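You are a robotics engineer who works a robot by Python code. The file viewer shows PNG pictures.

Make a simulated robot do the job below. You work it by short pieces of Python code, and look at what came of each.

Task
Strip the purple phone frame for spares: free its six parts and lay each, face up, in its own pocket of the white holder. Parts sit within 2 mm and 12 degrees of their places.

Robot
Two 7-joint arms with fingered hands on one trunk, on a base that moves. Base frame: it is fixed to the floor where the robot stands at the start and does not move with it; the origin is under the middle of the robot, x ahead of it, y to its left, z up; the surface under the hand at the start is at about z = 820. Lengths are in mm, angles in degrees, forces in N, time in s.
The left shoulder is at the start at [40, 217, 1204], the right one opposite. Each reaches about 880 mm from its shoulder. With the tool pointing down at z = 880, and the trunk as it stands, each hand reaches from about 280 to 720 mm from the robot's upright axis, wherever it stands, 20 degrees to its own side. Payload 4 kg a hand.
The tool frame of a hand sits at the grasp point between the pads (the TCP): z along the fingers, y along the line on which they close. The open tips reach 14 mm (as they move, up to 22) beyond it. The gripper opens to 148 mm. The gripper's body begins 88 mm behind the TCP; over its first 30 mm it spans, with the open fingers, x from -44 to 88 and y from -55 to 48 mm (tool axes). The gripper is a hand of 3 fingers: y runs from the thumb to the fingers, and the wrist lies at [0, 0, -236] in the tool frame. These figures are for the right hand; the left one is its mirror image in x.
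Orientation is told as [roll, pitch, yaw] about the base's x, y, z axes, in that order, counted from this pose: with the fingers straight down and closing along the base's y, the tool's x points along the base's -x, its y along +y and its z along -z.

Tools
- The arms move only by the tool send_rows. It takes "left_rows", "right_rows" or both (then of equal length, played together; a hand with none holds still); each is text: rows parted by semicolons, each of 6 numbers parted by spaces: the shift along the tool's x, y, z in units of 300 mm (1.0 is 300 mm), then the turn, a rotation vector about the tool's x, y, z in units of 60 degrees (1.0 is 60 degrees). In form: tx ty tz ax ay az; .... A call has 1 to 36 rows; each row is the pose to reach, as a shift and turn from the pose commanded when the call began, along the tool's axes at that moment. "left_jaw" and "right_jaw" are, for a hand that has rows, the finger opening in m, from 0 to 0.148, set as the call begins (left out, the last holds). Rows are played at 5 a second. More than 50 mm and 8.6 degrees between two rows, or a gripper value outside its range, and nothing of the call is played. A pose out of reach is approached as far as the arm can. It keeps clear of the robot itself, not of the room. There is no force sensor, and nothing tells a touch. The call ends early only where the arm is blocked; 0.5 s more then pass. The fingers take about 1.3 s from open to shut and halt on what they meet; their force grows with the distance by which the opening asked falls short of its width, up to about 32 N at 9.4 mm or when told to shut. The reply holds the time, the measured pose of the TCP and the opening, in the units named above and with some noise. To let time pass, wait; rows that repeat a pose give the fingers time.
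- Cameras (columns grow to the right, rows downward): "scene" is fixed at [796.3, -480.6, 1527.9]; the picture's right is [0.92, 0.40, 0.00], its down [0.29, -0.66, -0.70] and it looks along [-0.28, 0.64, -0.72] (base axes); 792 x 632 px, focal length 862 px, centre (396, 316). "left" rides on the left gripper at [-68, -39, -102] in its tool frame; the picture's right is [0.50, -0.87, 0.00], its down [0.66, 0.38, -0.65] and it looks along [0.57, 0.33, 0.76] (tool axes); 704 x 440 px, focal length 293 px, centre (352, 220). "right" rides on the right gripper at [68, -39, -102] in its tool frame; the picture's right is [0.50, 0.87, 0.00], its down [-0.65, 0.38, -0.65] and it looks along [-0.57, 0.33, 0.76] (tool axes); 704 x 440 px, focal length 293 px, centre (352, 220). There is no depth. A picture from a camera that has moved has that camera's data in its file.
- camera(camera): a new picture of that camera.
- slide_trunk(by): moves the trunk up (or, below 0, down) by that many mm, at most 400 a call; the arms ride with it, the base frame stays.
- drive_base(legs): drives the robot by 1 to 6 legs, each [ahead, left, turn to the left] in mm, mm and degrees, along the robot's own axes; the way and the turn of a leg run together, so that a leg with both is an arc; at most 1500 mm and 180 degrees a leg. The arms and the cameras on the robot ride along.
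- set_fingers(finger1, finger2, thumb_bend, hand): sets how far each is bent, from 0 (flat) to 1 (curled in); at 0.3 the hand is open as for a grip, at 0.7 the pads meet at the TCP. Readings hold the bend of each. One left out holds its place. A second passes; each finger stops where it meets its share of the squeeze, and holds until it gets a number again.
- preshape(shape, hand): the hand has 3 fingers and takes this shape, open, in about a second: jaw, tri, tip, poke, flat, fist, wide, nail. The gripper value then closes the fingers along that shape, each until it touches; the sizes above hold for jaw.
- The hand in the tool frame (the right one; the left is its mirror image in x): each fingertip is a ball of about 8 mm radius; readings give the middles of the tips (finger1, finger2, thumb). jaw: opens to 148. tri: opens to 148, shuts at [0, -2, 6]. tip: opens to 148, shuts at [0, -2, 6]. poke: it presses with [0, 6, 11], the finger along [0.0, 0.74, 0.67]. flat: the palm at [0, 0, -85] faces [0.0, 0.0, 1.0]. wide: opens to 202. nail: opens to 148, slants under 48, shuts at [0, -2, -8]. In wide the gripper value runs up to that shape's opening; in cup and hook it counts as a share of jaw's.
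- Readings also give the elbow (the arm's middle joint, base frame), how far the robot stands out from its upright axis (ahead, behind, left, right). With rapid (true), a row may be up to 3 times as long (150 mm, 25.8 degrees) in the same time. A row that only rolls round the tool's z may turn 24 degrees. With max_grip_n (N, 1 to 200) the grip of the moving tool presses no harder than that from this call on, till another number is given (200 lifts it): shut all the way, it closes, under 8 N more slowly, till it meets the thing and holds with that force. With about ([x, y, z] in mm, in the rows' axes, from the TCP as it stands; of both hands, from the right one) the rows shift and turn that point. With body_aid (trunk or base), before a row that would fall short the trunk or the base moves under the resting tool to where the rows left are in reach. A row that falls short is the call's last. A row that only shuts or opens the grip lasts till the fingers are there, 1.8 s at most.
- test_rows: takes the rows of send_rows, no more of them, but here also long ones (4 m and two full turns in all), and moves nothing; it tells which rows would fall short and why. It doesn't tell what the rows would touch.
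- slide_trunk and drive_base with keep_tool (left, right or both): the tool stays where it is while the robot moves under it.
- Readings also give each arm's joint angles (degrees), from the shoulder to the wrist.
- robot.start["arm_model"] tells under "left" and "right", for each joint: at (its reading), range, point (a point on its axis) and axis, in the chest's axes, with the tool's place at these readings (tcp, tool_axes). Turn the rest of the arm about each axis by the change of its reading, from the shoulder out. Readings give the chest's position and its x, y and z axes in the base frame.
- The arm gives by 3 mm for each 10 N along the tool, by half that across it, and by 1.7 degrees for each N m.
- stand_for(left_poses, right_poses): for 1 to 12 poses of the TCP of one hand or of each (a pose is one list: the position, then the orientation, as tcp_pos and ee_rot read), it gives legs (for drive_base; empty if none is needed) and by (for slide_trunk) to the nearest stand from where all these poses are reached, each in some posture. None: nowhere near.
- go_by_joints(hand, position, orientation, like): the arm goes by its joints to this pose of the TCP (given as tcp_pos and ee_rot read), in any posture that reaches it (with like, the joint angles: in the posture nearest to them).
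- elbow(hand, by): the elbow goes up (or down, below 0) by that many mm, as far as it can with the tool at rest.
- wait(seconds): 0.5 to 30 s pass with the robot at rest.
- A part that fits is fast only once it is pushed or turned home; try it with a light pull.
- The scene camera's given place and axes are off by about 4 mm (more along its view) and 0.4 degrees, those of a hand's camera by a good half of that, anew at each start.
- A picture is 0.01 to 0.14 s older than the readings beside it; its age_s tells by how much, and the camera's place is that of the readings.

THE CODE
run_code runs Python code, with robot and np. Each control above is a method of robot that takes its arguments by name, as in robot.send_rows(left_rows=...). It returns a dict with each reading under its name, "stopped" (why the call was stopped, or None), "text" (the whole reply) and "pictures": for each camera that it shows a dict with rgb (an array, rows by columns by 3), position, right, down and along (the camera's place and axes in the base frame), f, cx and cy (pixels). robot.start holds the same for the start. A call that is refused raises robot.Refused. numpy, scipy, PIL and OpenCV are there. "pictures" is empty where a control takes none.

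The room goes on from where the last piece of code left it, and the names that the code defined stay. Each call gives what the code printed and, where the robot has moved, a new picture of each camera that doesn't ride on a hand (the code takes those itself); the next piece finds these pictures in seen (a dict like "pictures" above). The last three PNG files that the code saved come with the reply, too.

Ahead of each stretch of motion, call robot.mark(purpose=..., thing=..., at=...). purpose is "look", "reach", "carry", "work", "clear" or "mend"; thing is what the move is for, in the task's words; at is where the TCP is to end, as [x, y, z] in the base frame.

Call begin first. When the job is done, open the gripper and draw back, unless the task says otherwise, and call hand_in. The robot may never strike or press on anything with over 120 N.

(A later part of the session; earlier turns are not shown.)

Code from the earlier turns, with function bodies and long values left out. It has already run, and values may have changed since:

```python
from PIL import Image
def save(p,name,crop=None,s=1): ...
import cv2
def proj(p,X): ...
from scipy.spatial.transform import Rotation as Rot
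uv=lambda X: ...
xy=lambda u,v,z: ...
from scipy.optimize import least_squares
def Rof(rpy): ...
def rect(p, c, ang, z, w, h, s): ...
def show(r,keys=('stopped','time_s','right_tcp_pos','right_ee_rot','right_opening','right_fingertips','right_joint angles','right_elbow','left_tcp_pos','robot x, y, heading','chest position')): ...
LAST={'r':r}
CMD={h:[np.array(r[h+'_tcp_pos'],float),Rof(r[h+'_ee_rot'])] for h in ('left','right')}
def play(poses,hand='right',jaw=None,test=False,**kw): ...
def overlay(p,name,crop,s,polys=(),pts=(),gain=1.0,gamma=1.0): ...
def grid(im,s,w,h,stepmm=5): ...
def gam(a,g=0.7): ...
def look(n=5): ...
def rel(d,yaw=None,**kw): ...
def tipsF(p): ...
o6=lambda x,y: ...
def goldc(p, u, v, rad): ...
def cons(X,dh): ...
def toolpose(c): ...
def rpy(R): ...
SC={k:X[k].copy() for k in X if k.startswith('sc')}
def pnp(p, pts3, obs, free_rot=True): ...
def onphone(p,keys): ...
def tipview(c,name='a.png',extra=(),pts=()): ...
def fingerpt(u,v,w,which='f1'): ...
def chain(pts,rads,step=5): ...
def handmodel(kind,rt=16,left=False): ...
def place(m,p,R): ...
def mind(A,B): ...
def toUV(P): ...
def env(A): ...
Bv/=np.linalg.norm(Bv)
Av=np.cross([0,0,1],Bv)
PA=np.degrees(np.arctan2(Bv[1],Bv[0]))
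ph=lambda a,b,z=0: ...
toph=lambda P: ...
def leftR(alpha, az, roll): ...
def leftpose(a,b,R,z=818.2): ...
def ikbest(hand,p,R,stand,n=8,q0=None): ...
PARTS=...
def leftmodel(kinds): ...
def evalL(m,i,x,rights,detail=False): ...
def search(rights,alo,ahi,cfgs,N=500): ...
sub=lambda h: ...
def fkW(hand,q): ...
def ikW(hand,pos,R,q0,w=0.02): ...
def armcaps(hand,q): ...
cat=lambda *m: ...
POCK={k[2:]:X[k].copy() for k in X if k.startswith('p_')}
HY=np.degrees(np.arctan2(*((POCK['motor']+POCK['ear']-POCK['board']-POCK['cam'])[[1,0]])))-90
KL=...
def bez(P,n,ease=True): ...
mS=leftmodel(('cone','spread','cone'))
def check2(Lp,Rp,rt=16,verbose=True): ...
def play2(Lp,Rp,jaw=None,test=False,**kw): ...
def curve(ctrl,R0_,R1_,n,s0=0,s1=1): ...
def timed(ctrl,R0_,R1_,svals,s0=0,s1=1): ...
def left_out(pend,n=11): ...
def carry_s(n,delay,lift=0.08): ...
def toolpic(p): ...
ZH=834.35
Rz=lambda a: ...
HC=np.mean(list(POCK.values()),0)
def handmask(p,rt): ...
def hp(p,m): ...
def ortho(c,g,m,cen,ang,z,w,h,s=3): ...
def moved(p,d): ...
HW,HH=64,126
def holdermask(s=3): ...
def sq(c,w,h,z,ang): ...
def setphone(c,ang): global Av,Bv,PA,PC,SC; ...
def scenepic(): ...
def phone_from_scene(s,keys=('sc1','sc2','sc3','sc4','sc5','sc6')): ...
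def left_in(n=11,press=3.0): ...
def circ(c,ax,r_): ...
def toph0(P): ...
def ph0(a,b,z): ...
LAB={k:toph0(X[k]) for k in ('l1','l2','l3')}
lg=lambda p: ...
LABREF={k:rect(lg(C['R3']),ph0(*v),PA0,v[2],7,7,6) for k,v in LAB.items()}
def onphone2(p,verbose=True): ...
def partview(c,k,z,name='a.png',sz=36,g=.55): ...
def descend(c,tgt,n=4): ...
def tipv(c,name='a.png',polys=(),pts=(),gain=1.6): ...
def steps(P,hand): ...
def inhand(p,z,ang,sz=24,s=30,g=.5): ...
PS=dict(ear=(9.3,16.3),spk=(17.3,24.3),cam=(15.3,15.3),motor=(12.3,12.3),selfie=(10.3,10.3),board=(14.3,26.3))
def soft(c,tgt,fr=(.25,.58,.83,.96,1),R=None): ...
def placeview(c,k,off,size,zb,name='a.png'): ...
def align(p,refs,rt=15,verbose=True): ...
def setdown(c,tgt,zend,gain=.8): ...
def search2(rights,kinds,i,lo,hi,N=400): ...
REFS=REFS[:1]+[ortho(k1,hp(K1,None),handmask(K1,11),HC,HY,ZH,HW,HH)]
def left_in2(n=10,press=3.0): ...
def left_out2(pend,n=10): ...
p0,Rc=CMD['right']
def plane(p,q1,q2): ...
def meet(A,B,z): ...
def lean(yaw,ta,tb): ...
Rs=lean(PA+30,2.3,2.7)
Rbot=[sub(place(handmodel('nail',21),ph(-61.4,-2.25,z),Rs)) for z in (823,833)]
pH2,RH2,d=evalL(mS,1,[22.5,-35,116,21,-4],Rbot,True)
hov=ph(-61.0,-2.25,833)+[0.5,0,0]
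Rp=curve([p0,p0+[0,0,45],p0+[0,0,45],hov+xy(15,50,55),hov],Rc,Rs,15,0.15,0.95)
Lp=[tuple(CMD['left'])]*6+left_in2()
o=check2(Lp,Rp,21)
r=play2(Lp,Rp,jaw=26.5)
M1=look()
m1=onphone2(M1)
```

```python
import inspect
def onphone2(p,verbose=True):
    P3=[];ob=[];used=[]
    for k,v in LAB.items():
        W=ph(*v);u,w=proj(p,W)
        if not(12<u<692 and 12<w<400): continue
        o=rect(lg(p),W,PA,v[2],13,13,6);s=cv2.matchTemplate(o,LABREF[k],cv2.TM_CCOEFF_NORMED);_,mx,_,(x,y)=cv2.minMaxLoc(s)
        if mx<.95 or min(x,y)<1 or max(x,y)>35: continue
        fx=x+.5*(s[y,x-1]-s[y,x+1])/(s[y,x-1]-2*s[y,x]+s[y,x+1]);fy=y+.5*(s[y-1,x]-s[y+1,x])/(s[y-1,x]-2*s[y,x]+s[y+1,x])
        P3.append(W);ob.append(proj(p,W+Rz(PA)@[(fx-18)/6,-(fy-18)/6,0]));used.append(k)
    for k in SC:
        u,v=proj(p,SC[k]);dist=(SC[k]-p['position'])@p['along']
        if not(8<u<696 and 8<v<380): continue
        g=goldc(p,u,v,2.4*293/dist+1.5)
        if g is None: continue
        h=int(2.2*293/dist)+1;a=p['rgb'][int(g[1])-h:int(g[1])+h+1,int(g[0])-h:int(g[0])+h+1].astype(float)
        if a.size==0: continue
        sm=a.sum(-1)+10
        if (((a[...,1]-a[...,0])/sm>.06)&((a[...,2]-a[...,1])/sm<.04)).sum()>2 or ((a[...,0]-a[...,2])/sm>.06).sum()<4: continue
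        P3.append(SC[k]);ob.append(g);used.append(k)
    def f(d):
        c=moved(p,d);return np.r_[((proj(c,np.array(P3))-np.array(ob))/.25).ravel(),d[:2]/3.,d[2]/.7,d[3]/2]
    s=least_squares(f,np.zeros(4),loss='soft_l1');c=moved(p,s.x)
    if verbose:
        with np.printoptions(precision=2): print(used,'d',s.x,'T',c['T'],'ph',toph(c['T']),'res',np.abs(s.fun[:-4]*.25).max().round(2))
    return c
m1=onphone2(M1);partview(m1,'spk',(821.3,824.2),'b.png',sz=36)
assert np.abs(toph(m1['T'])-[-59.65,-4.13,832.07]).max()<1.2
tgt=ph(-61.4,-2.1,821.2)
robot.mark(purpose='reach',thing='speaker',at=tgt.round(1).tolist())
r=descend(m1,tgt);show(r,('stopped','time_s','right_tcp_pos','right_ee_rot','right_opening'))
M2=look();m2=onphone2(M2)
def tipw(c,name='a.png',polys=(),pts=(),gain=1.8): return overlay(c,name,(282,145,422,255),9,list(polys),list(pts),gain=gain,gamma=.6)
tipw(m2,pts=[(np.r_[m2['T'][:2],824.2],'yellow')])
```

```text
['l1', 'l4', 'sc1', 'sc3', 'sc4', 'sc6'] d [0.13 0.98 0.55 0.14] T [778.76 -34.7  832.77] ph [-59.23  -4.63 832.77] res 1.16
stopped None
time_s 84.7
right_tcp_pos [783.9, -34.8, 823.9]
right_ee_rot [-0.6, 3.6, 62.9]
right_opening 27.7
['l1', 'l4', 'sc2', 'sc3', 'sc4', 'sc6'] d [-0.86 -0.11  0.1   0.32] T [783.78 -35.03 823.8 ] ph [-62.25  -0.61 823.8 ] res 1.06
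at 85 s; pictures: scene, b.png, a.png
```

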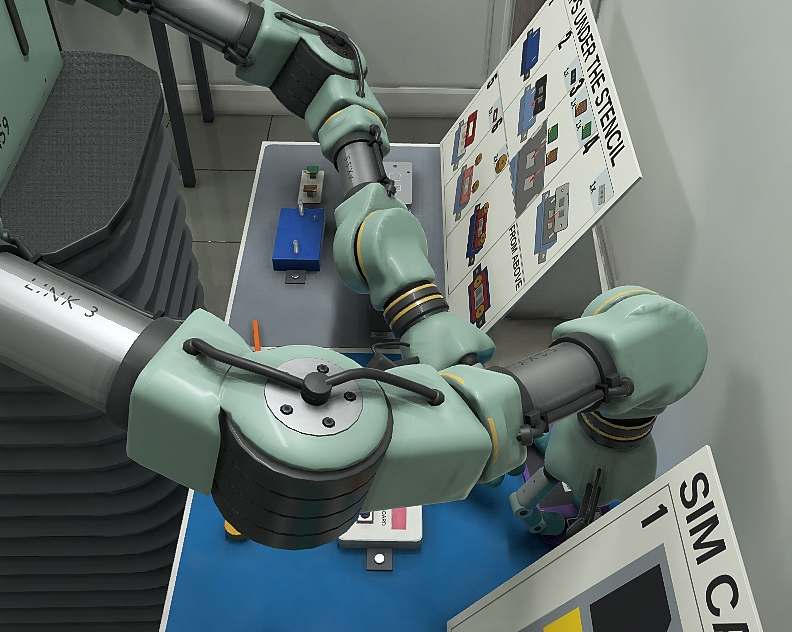

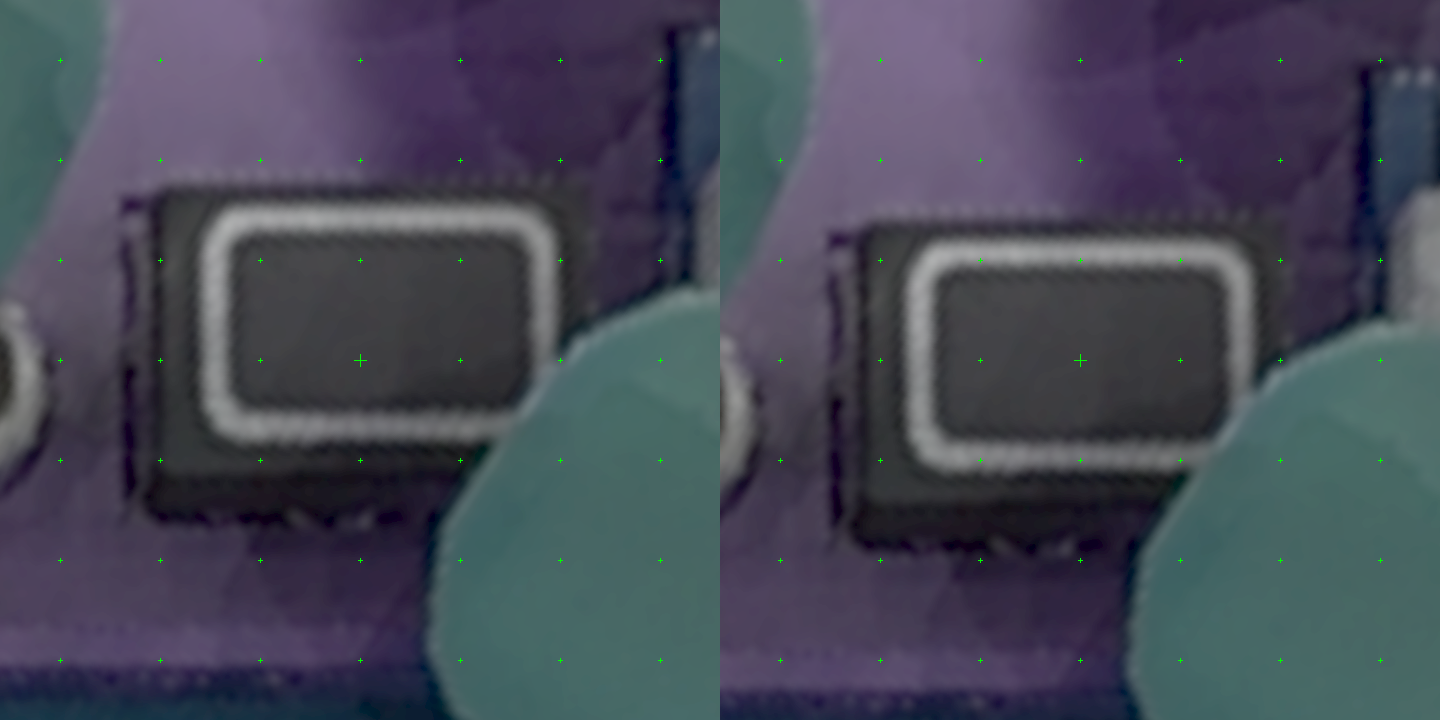

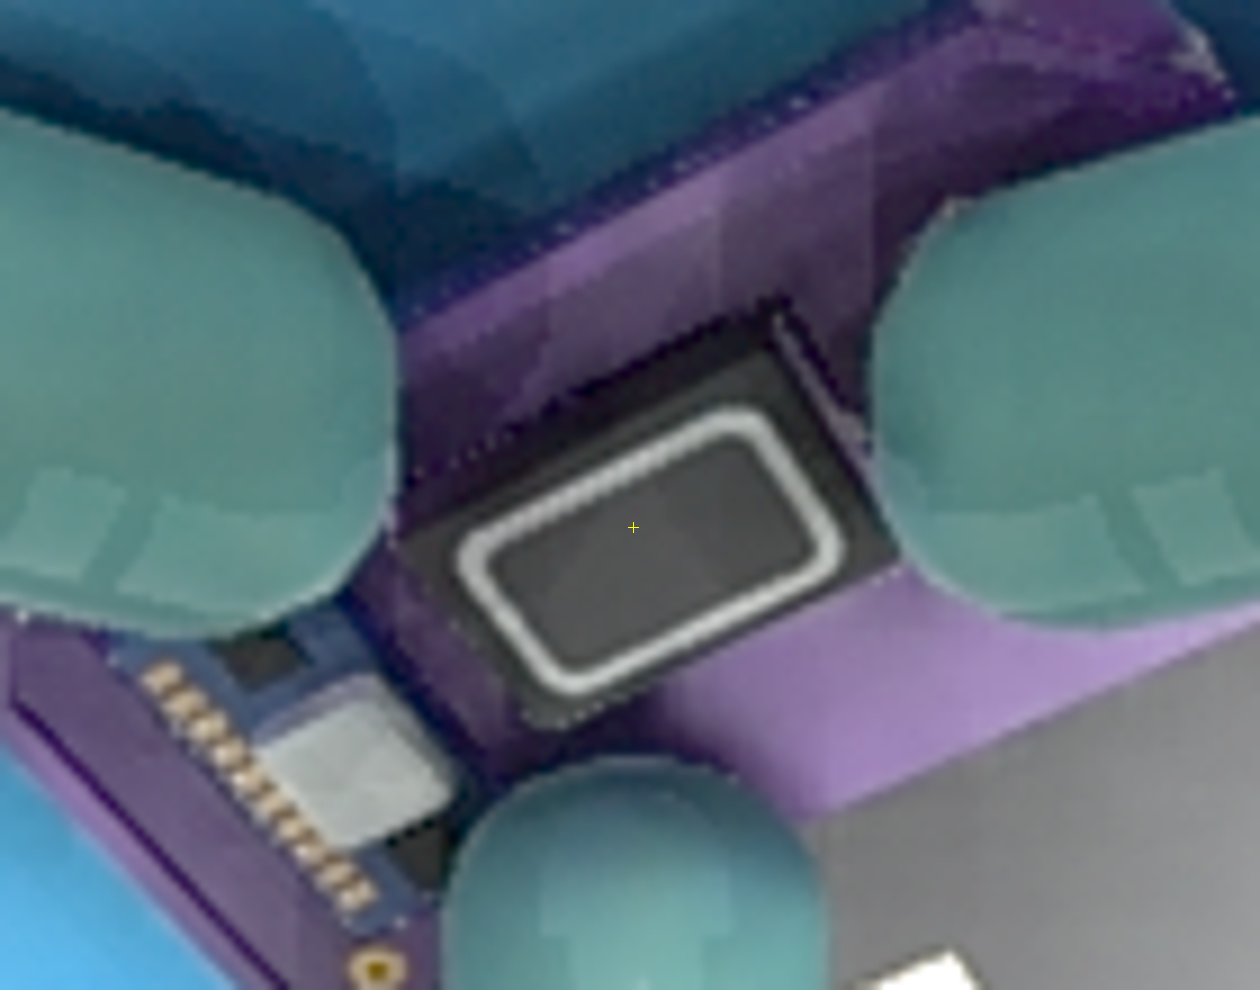

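```python
robot.mark(purpose='work',thing='speaker: pinch and pull it free',at=(m2['T']+[0,0,8]).round(1).tolist())
r=play([tuple(CMD['right'])],jaw=0,max_grip_n=7);show(r,('stopped','time_s','right_tcp_pos','right_ee_rot','right_opening','right_fingertips','right_bend'))
M3=look();m3=onphone2(M3);tipw(m3)
```

```text
stopped None
time_s 85.5
right_tcp_pos [784.3, -35.8, 824.5]
right_ee_rot [-0.6, 3.5, 62.9]
right_opening 15.8
right_fingertips [[14.4, 8.9, -8.0], [-16.3, 8.6, -7.9], [-0.3, -15.1, -8.1]]
right_bend [0.71, 0.7, 0.6]
['l1', 'l4', 'sc2', 'sc3', 'sc4', 'sc6'] d [-0.46 -0.21 -0.13  0.34] T [784.15 -35.8  824.14] ph [-63.1   -0.71 824.14] res 0.91
at 86 s; pictures: scene, a.png
```

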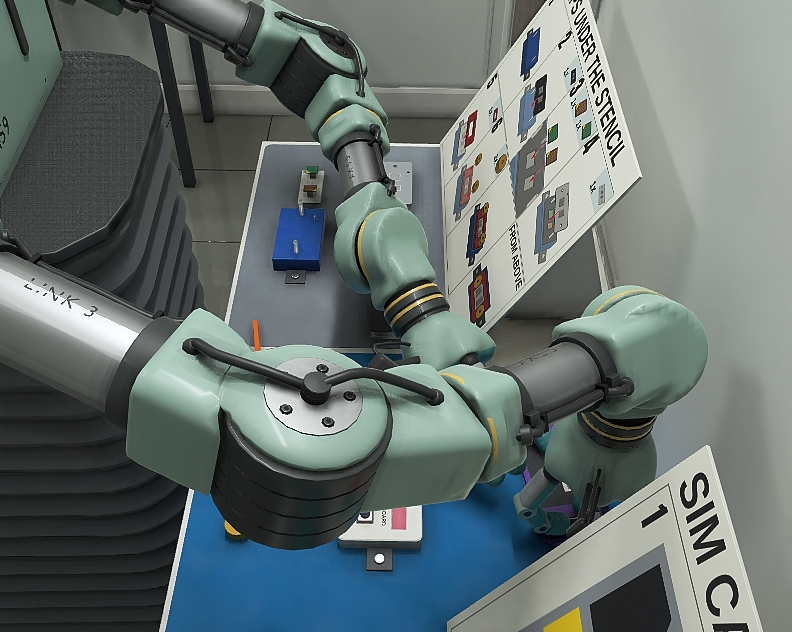

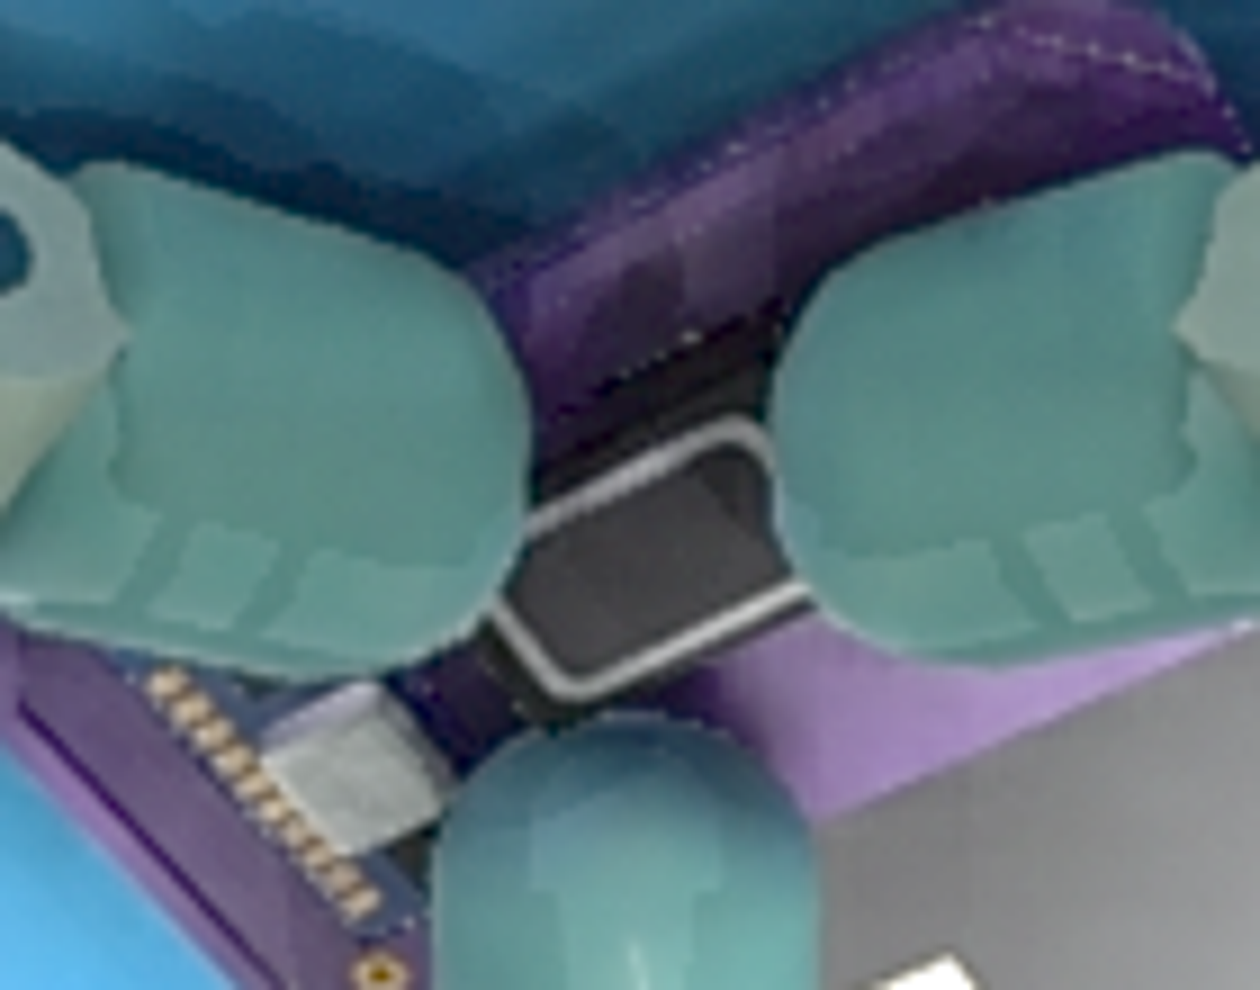

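```python
r=rel([0,0,9.5],n=5);show(r,('stopped','time_s','right_tcp_pos','right_ee_rot','right_opening','right_fingertips','left_tcp_pos','left_ee_rot'))
M4=look();m4=onphone2(M4);print(M4['T']);tipw(m4,polys=[(sq(ph(*PARTS['spk']),23.2,16.2,821.3,PA),'red')])
```

```text
stopped None
time_s 87.2
right_tcp_pos [784.8, -34.8, 833.1]
right_ee_rot [-0.6, 3.7, 62.7]
right_opening 16.1
right_fingertips [[13.9, 7.8, -7.7], [-16.1, 7.9, -7.9], [-0.3, -15.1, -8.1]]
left_tcp_pos [707.6, -29.8, 872.5]
left_ee_rot [48.1, -55.1, -87.9]
['l1', 'l4', 'sc3'] d [ 0.52 -2.04  0.66  0.15] T [785.49 -36.81 833.55] ph [-64.67  -0.14 833.55] res 0.9
[785.  -34.8 832.9]
at 87 s; pictures: scene, a.png
```

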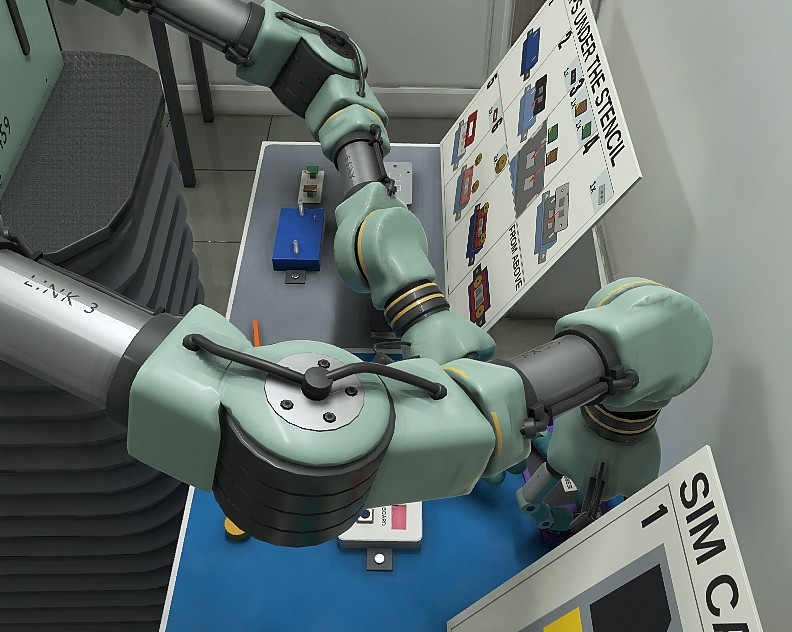

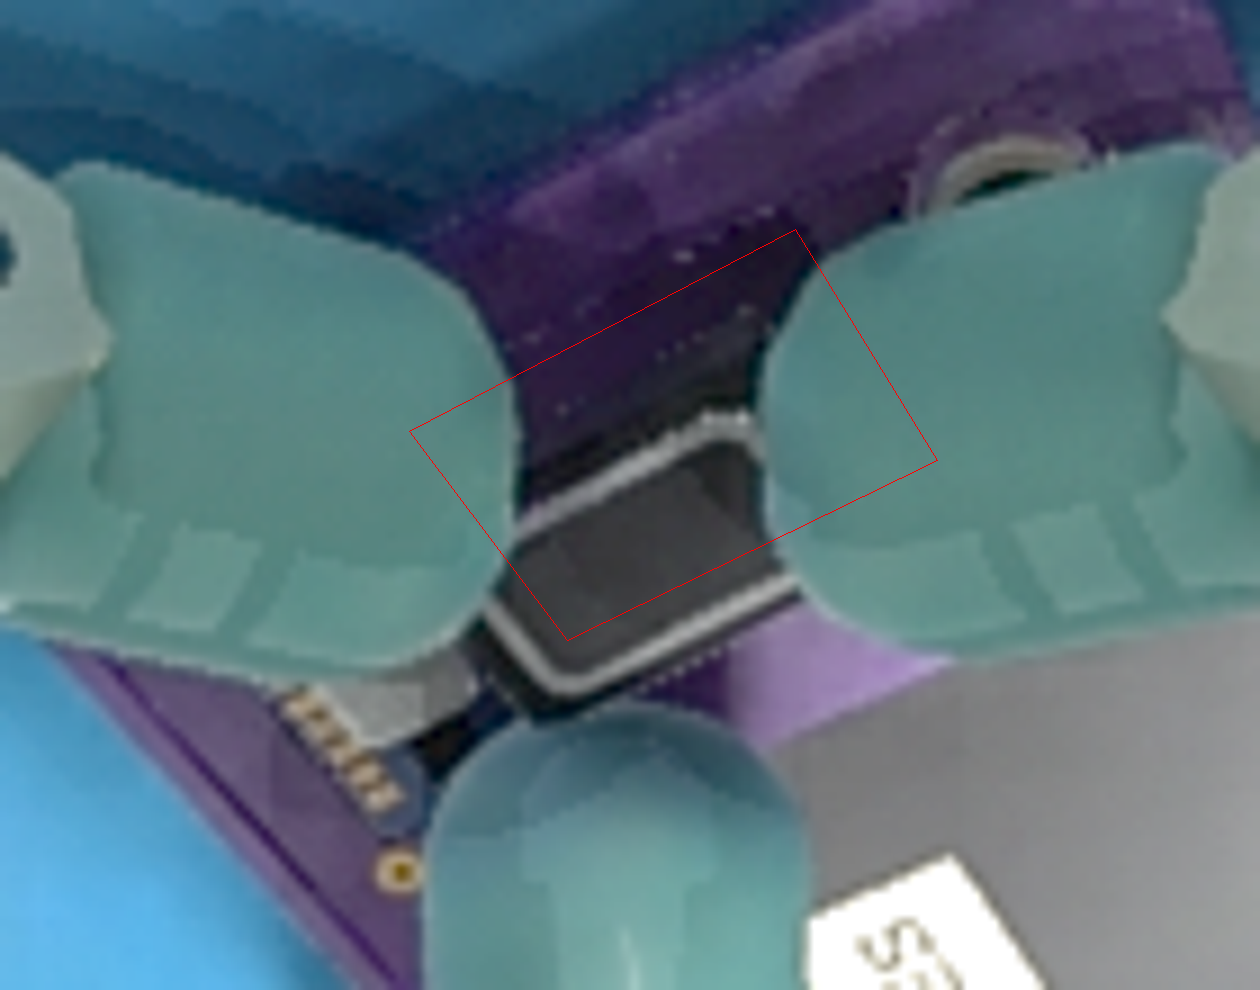

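```python
pW2=pH2+xy(-130,150,90)
Lp=left_out2(pW2)
p0,Rc=CMD['right'];dyaw=HY+90-PA;Rp_=Rz(dyaw)@Rc
offM=Rz(dyaw)@(ph(-60.3,-0.65,824.2)-m3['T']);print(offM)
hov=POCK['spk']+[0,0,24]-[offM[0],offM[1],0]
Rp=timed([p0,p0+xy(-3,45,45),hov+xy(70,25,35),hov],Rc,Rp_,carry_s(22,0.2,0.05),0.08,1)
o=check2(Lp,Rp,17);print(steps(Lp,'left'),steps(Rp,'right'),play2(Lp,Rp,test=True))
assert o[:,:3].min()>12 and steps(Rp,'right')[1]<8.5
robot.mark(purpose='carry',thing='speaker to the SPEAKER pocket',at=hov.round(1).tolist())
r=play2(Lp,Rp);show(r,KL+('right_ee_rot','right_elbow'))
N1=look();save(N1,'r.png',s=2);n1=align(N1,REFS,17)
ims=[grid(gam(rect(m3,m3['T'],PA-90,824.2,32,32,22),.45),22,32,32,2),grid(gam(rect(n1,n1['T'],HY,n1['T'][2]+.06,32,32,22),.45),22,32,32,2)]
Image.fromarray(np.hstack(ims)).save('a.png')
```

```text
[-2.6 -1.   0.1]
[(19, 30, 16, 0), (22, 36, 16, 0), (36, 43, 16, 0), (59, 53, 17, 0), (88, 49, 17, 0), (112, 48, 18, 0), (136, 46, 21, 0), (151, 36, 24, 0), (155, 37, 29, 0), (152, 41, 34, 0), (143, 43, 41, 0), (127, 43, 49, 0), (109, 43, 57, 0), (92, 43, 66, 0), (80, 43, 74, 0), (74, 43, 83, 0), (74, 43, 90, 0), (77, 43, 96, 0), (81, 43, 100, 0), (83, 43, 103, 0), (84, 43, 105, 0), (85, 43, 106, 0)] q [ 55.  38. -85. 136.  25. -53. 131.] [  85.   43. -106.  121. -134.   93.   26.]
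(np.float64(32.4), np.float64(0.0)) (np.float64(18.5), np.float64(7.0)) every row is in reach
left fingertips at the last pose, as now bent (base frame): [[537.0, 52.0, 971.0], [558.0, 117.0, 918.0], [525.0, 47.0, 955.0]]
right fingertips at the last pose, as now bent (base frame): [[595.0, -85.0, 869.0], [571.0, -67.0, 867.0], [598.0, -58.0, 868.0]]
stopped None
time_s 92.1
left_tcp_pos [528.0, 59.8, 961.7]
left_ee_rot [46.7, -56.1, -86.9]
left_bend [0.68, 0.3, 0.68]
left_fingertips [[-10.8, 5.9, 6.2], [71.5, 41.4, 5.4], [0.3, -11.8, 6.2]]
left_joint angles [55.8, 37.7, -86.1, 136.5, 24.1, -53.4, 131.7]
left_elbow [227.4, 432.2, 1034.6]
right_tcp_pos [590.0, -70.1, 858.6]
right_opening 16.0
chest position [143.1, -64.8, 1202.1]
right_ee_rot [-0.5, 3.6, 142.9]
right_elbow [622.6, -331.2, 1170.6]
coarse [2.3 0.6 0.  0. ]
align [ 0.03 -0.1   0.    0.04] T [592.12 -69.16 858.49] corr [0.95, 0.94] [2077, 1755]
at 92 s; pictures: scene, r.png, a.png
```

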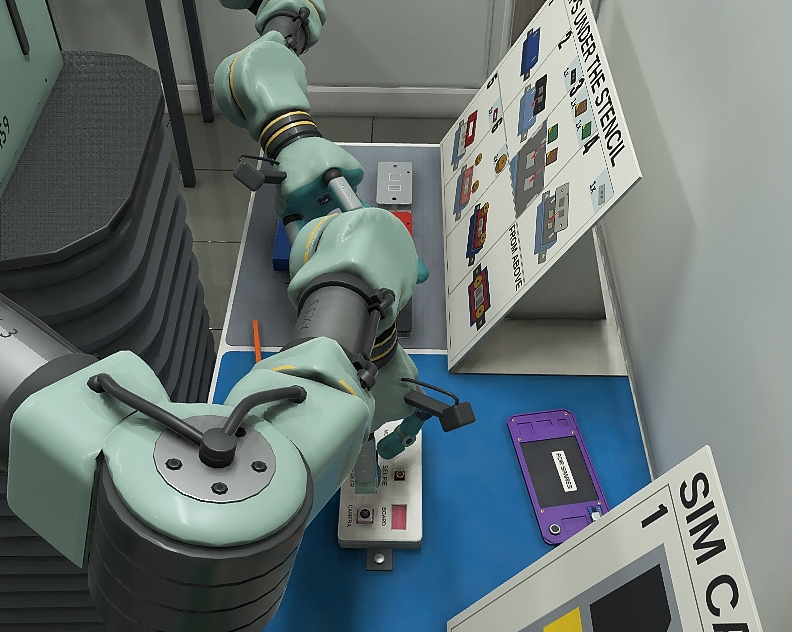

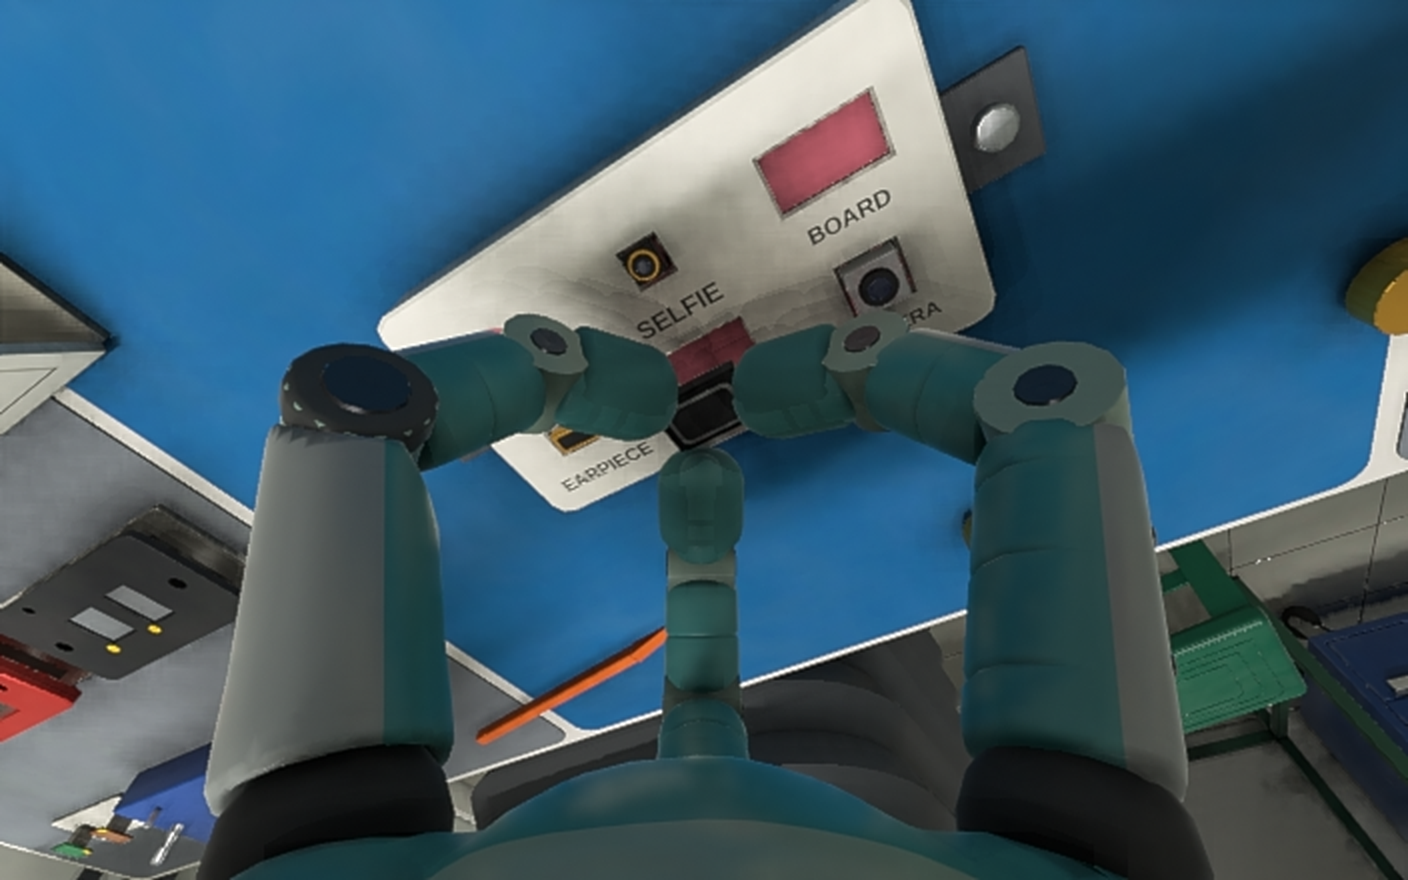

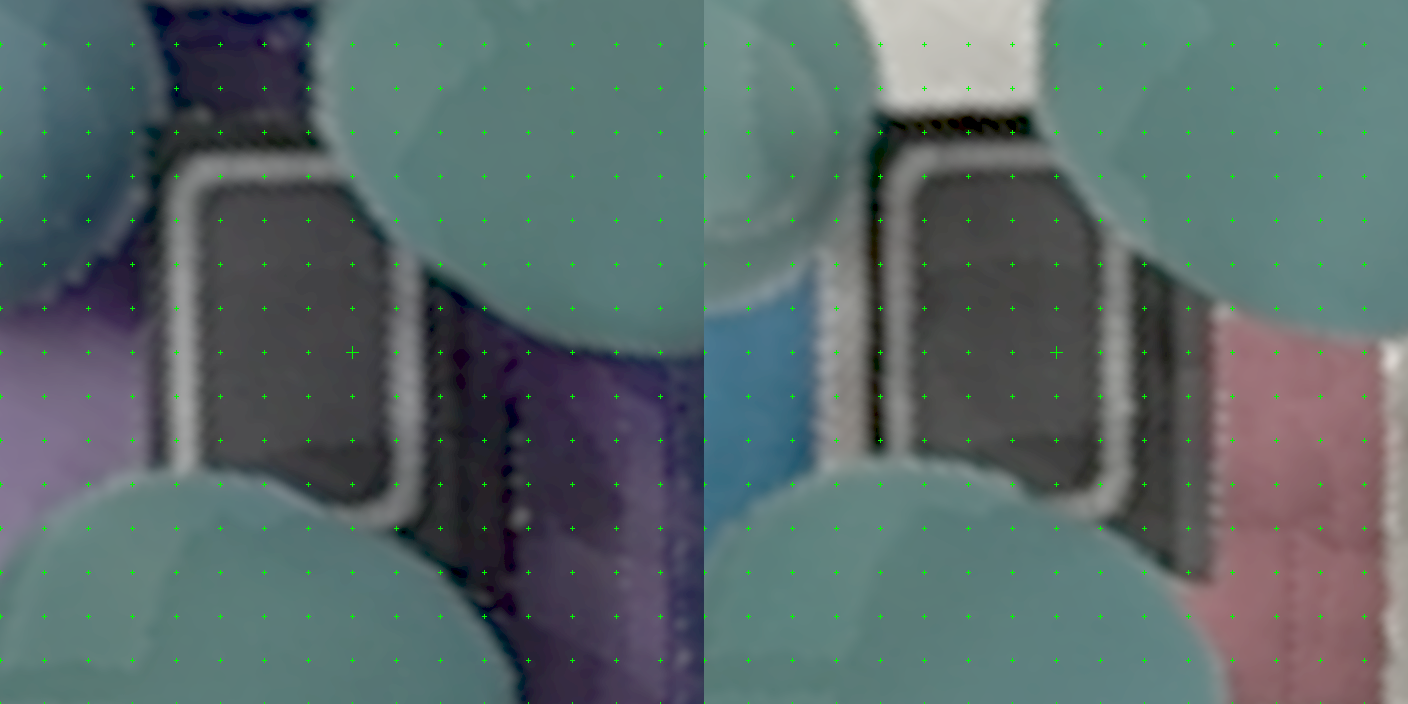

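```python
REFS=REFS[:2]+[ortho(n1,hp(N1,None),handmask(N1,17),HC,HY,ZH,HW,HH)]
off=Rz(HY)@[-2.15,0.9,0];tgt=POCK['spk']-off;tgt[2]=839.6
robot.mark(purpose='carry',thing='speaker into the SPEAKER pocket',at=np.r_[tgt[:2],835.8].round(1).tolist())
r=soft(n1,tgt,(.3,.68,.92,1));show(r,('stopped','time_s','right_tcp_pos','right_ee_rot','right_opening'))
N2=look();n2=align(N2,REFS,17);print('err uv',Rz(-HY)@(n2['T']-tgt),rpy(n2['R']))
def placeview(c,k,off,size,zb,name='a.png'):
    return tipw(c,name,[(sq(POCK[k],*PS[k],ZH,HY),'lime'),(sq(c['T']+off,*size,c['T'][2]+zb,HY),'red')],gain=1.5)
placeview(n2,'spk',off,(15,22),-3.6)
```

```text
stopped None
time_s 93.2
right_tcp_pos [587.3, -71.9, 839.9]
right_ee_rot [-0.5, 3.6, 142.9]
right_opening 16.0
coarse [2.  0.5 0.8 0. ]
align [0.14 0.02 0.01 0.02] T [590.11 -71.41 841.  ] corr [0.91, 0.91, 0.93] [1517, 1550, 2131]
err uv [-0.6  0.5  1.4] [ -0.5   3.6 142.9]
at 93 s; pictures: scene, a.png
```

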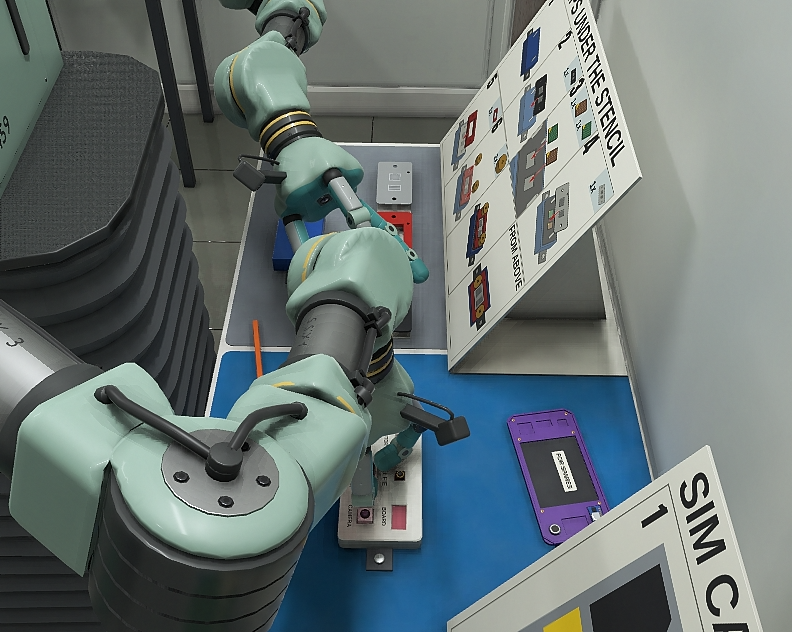

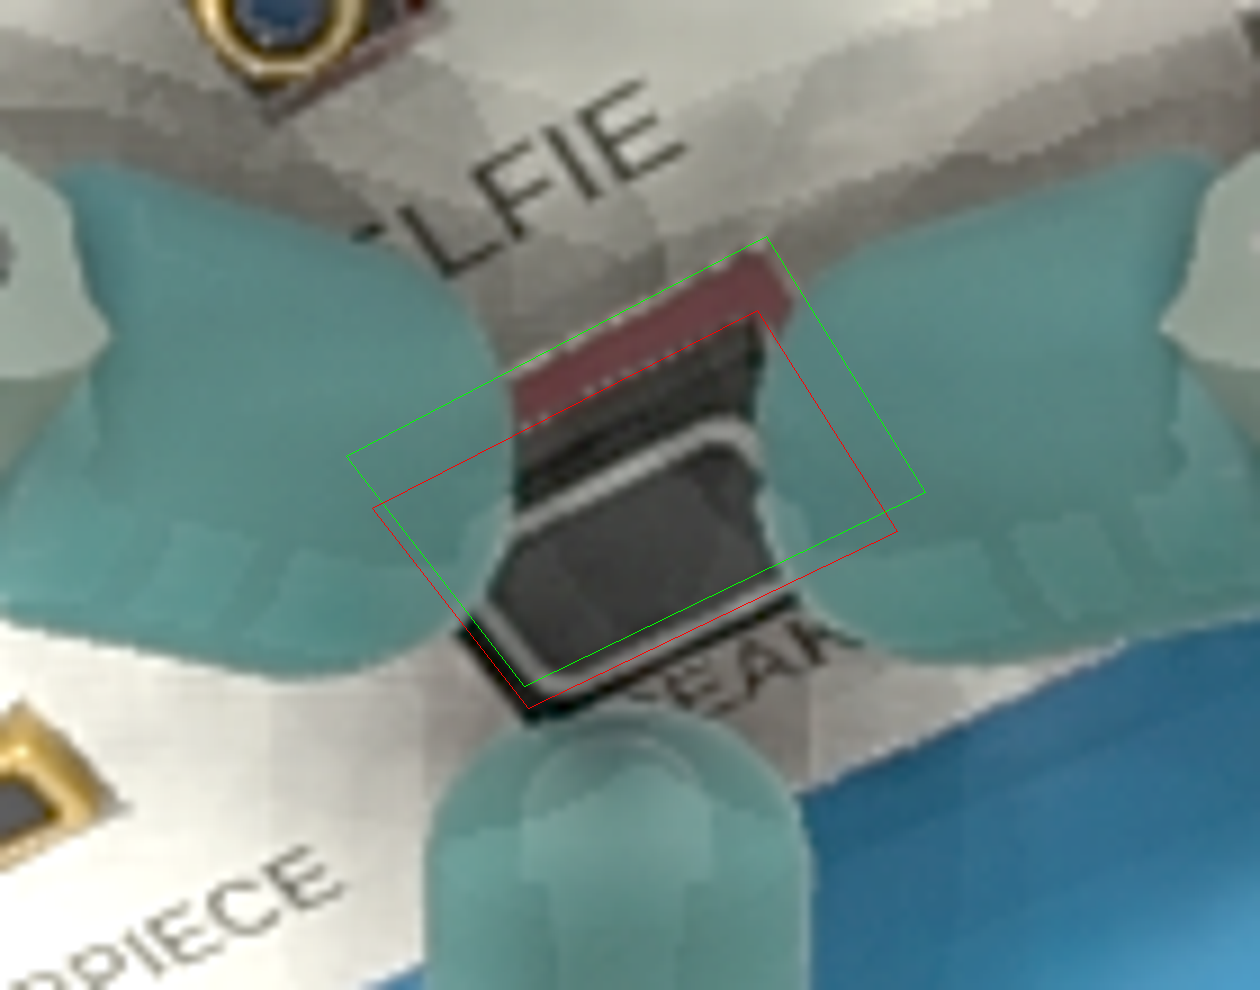

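```python
import inspect
robot.mark(purpose='carry',thing='speaker',at=[float(tgt[0]),float(tgt[1]),835.6])
r=setdown(n2,tgt,835.6,.8)
n3=align(look(),REFS,17)
print(n3['T'], uv(n3['T']+off)-uv(POCK['spk']), r['right_tcp_pos'] if 'right_tcp_pos' in r else list(r.keys()))
placeview(n3,'spk',off,(15,22),-3.6)
```

```text
coarse [2.  1.2 0.  0. ]
align [ 0.02  0.05 -0.06  0.04] T [590.33 -71.65 836.63] corr [0.93, 0.92, 0.94] [1367, 1446, 1956]
[590.3 -71.7 836.6] [-0.5  0.2  2.3] [588.1, -72.3, 836.6]
at 95 s; pictures: scene, a.png
```

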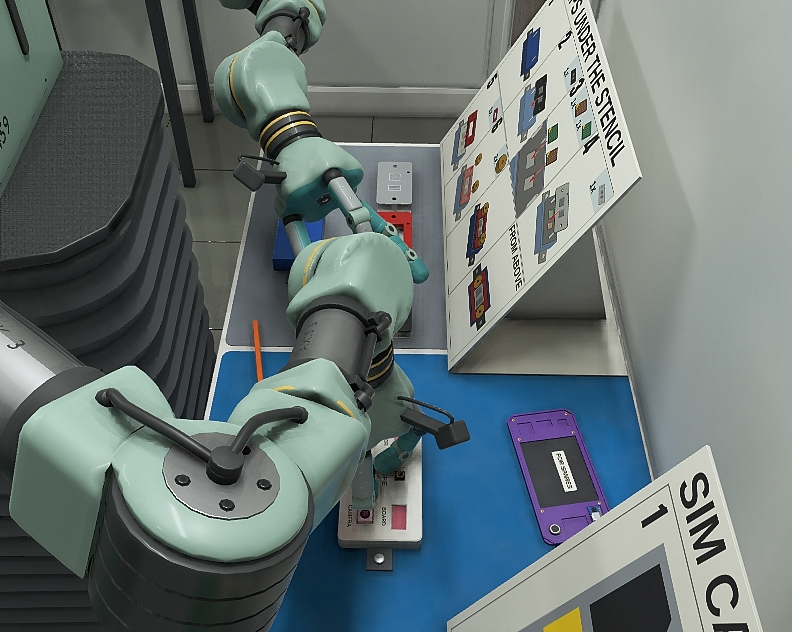

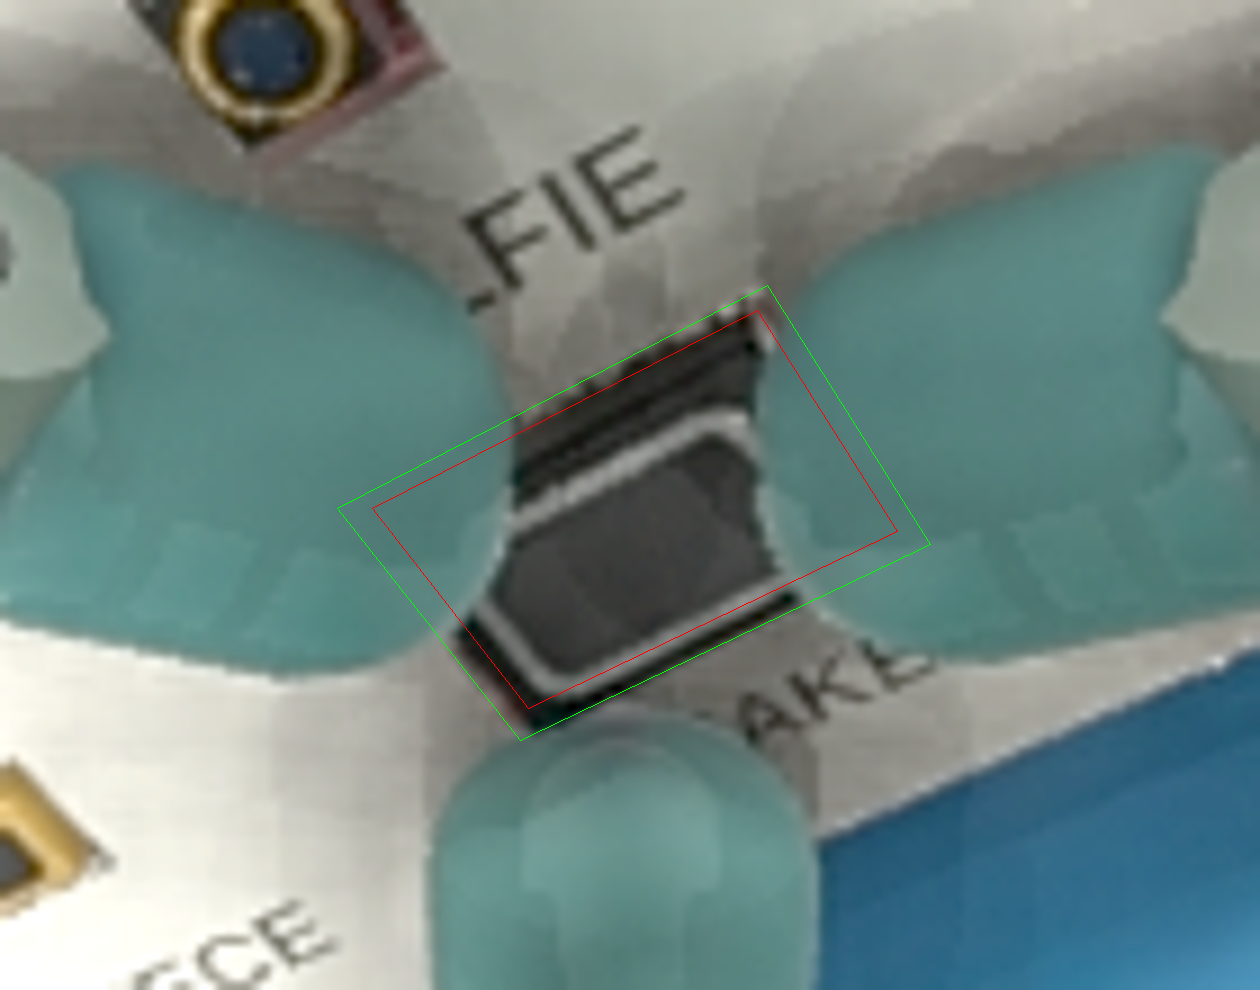

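```python
print(LAST['r']['text'])
robot.mark(purpose='clear',thing='speaker',at=[float(x) for x in n3['T']])
r=play([tuple(CMD['right'])],jaw=24)
n4=align(look(),REFS,19)
tipw(n4,'a.png',[(sq(POCK['spk'],*PS['spk'],ZH,HY),'lime')],gain=1.5)
ims=[grid(gam(rect(n4,POCK['spk'],HY,zz,36,36,20),.55),20,36,36) for zz in (834.35,836.2)]
Image.fromarray(np.hstack(ims)).save('b.png')
```

```text
time_s: 94.6
left_tcp_pos: [528.0, 59.8, 961.6]
left_ee_rot: [46.7, -56.1, -86.9]
left_opening: 5.9
left_shape: fingers
left_bend: [0.68, 0.3, 0.68]
left_fingertips: [[-10.8, 5.9, 6.2], [71.5, 41.4, 5.4], [0.3, -11.8, 6.2]]
left_joint angles: [55.8, 37.7, -86.1, 136.4, 24.1, -53.4, 131.7]
left_elbow: [227.4, 432.2, 1034.6]
right_tcp_pos: [588.1, -72.3, 836.6]
right_ee_rot: [-0.5, 3.5, 142.9]
right_opening: 16.3
right_shape: nail
right_bend: [0.71, 0.7, 0.59]
right_fingertips: [[13.9, 7.8, -7.7], [-14.9, 8.1, -8.0], [-0.3, -15.1, -8.1]]
right_joint angles: [82.4, 42.6, -106.9, 121.1, -136.8, 91.8, 27.4]
right_elbow: [623.1, -328.2, 1157.3]
right joints allow a turn about the tool's z of: [170.0, -220.0]
trunk travel left (down, up): [-375.0, 131.0]
robot x, y, heading: [141.8, -64.7, 25.2]
stands out: [494.0, 276.0, 480.0, 514.0]
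chest position: [143.0, -64.9, 1202.2]
chest axes: [[0.9048, 0.4258, -0.0039], [-0.4258, 0.9048, 0.0004], [0.0037, 0.0013, 1.0]]
coarse [2.  1.2 0.  0. ]
align [ 0.07  0.06 -0.08  0.05] T [590.19 -71.41 836.2 ] corr [0.93, 0.93, 0.94] [1353, 1436, 1923]
at 96 s; pictures: scene, a.png, b.png
```

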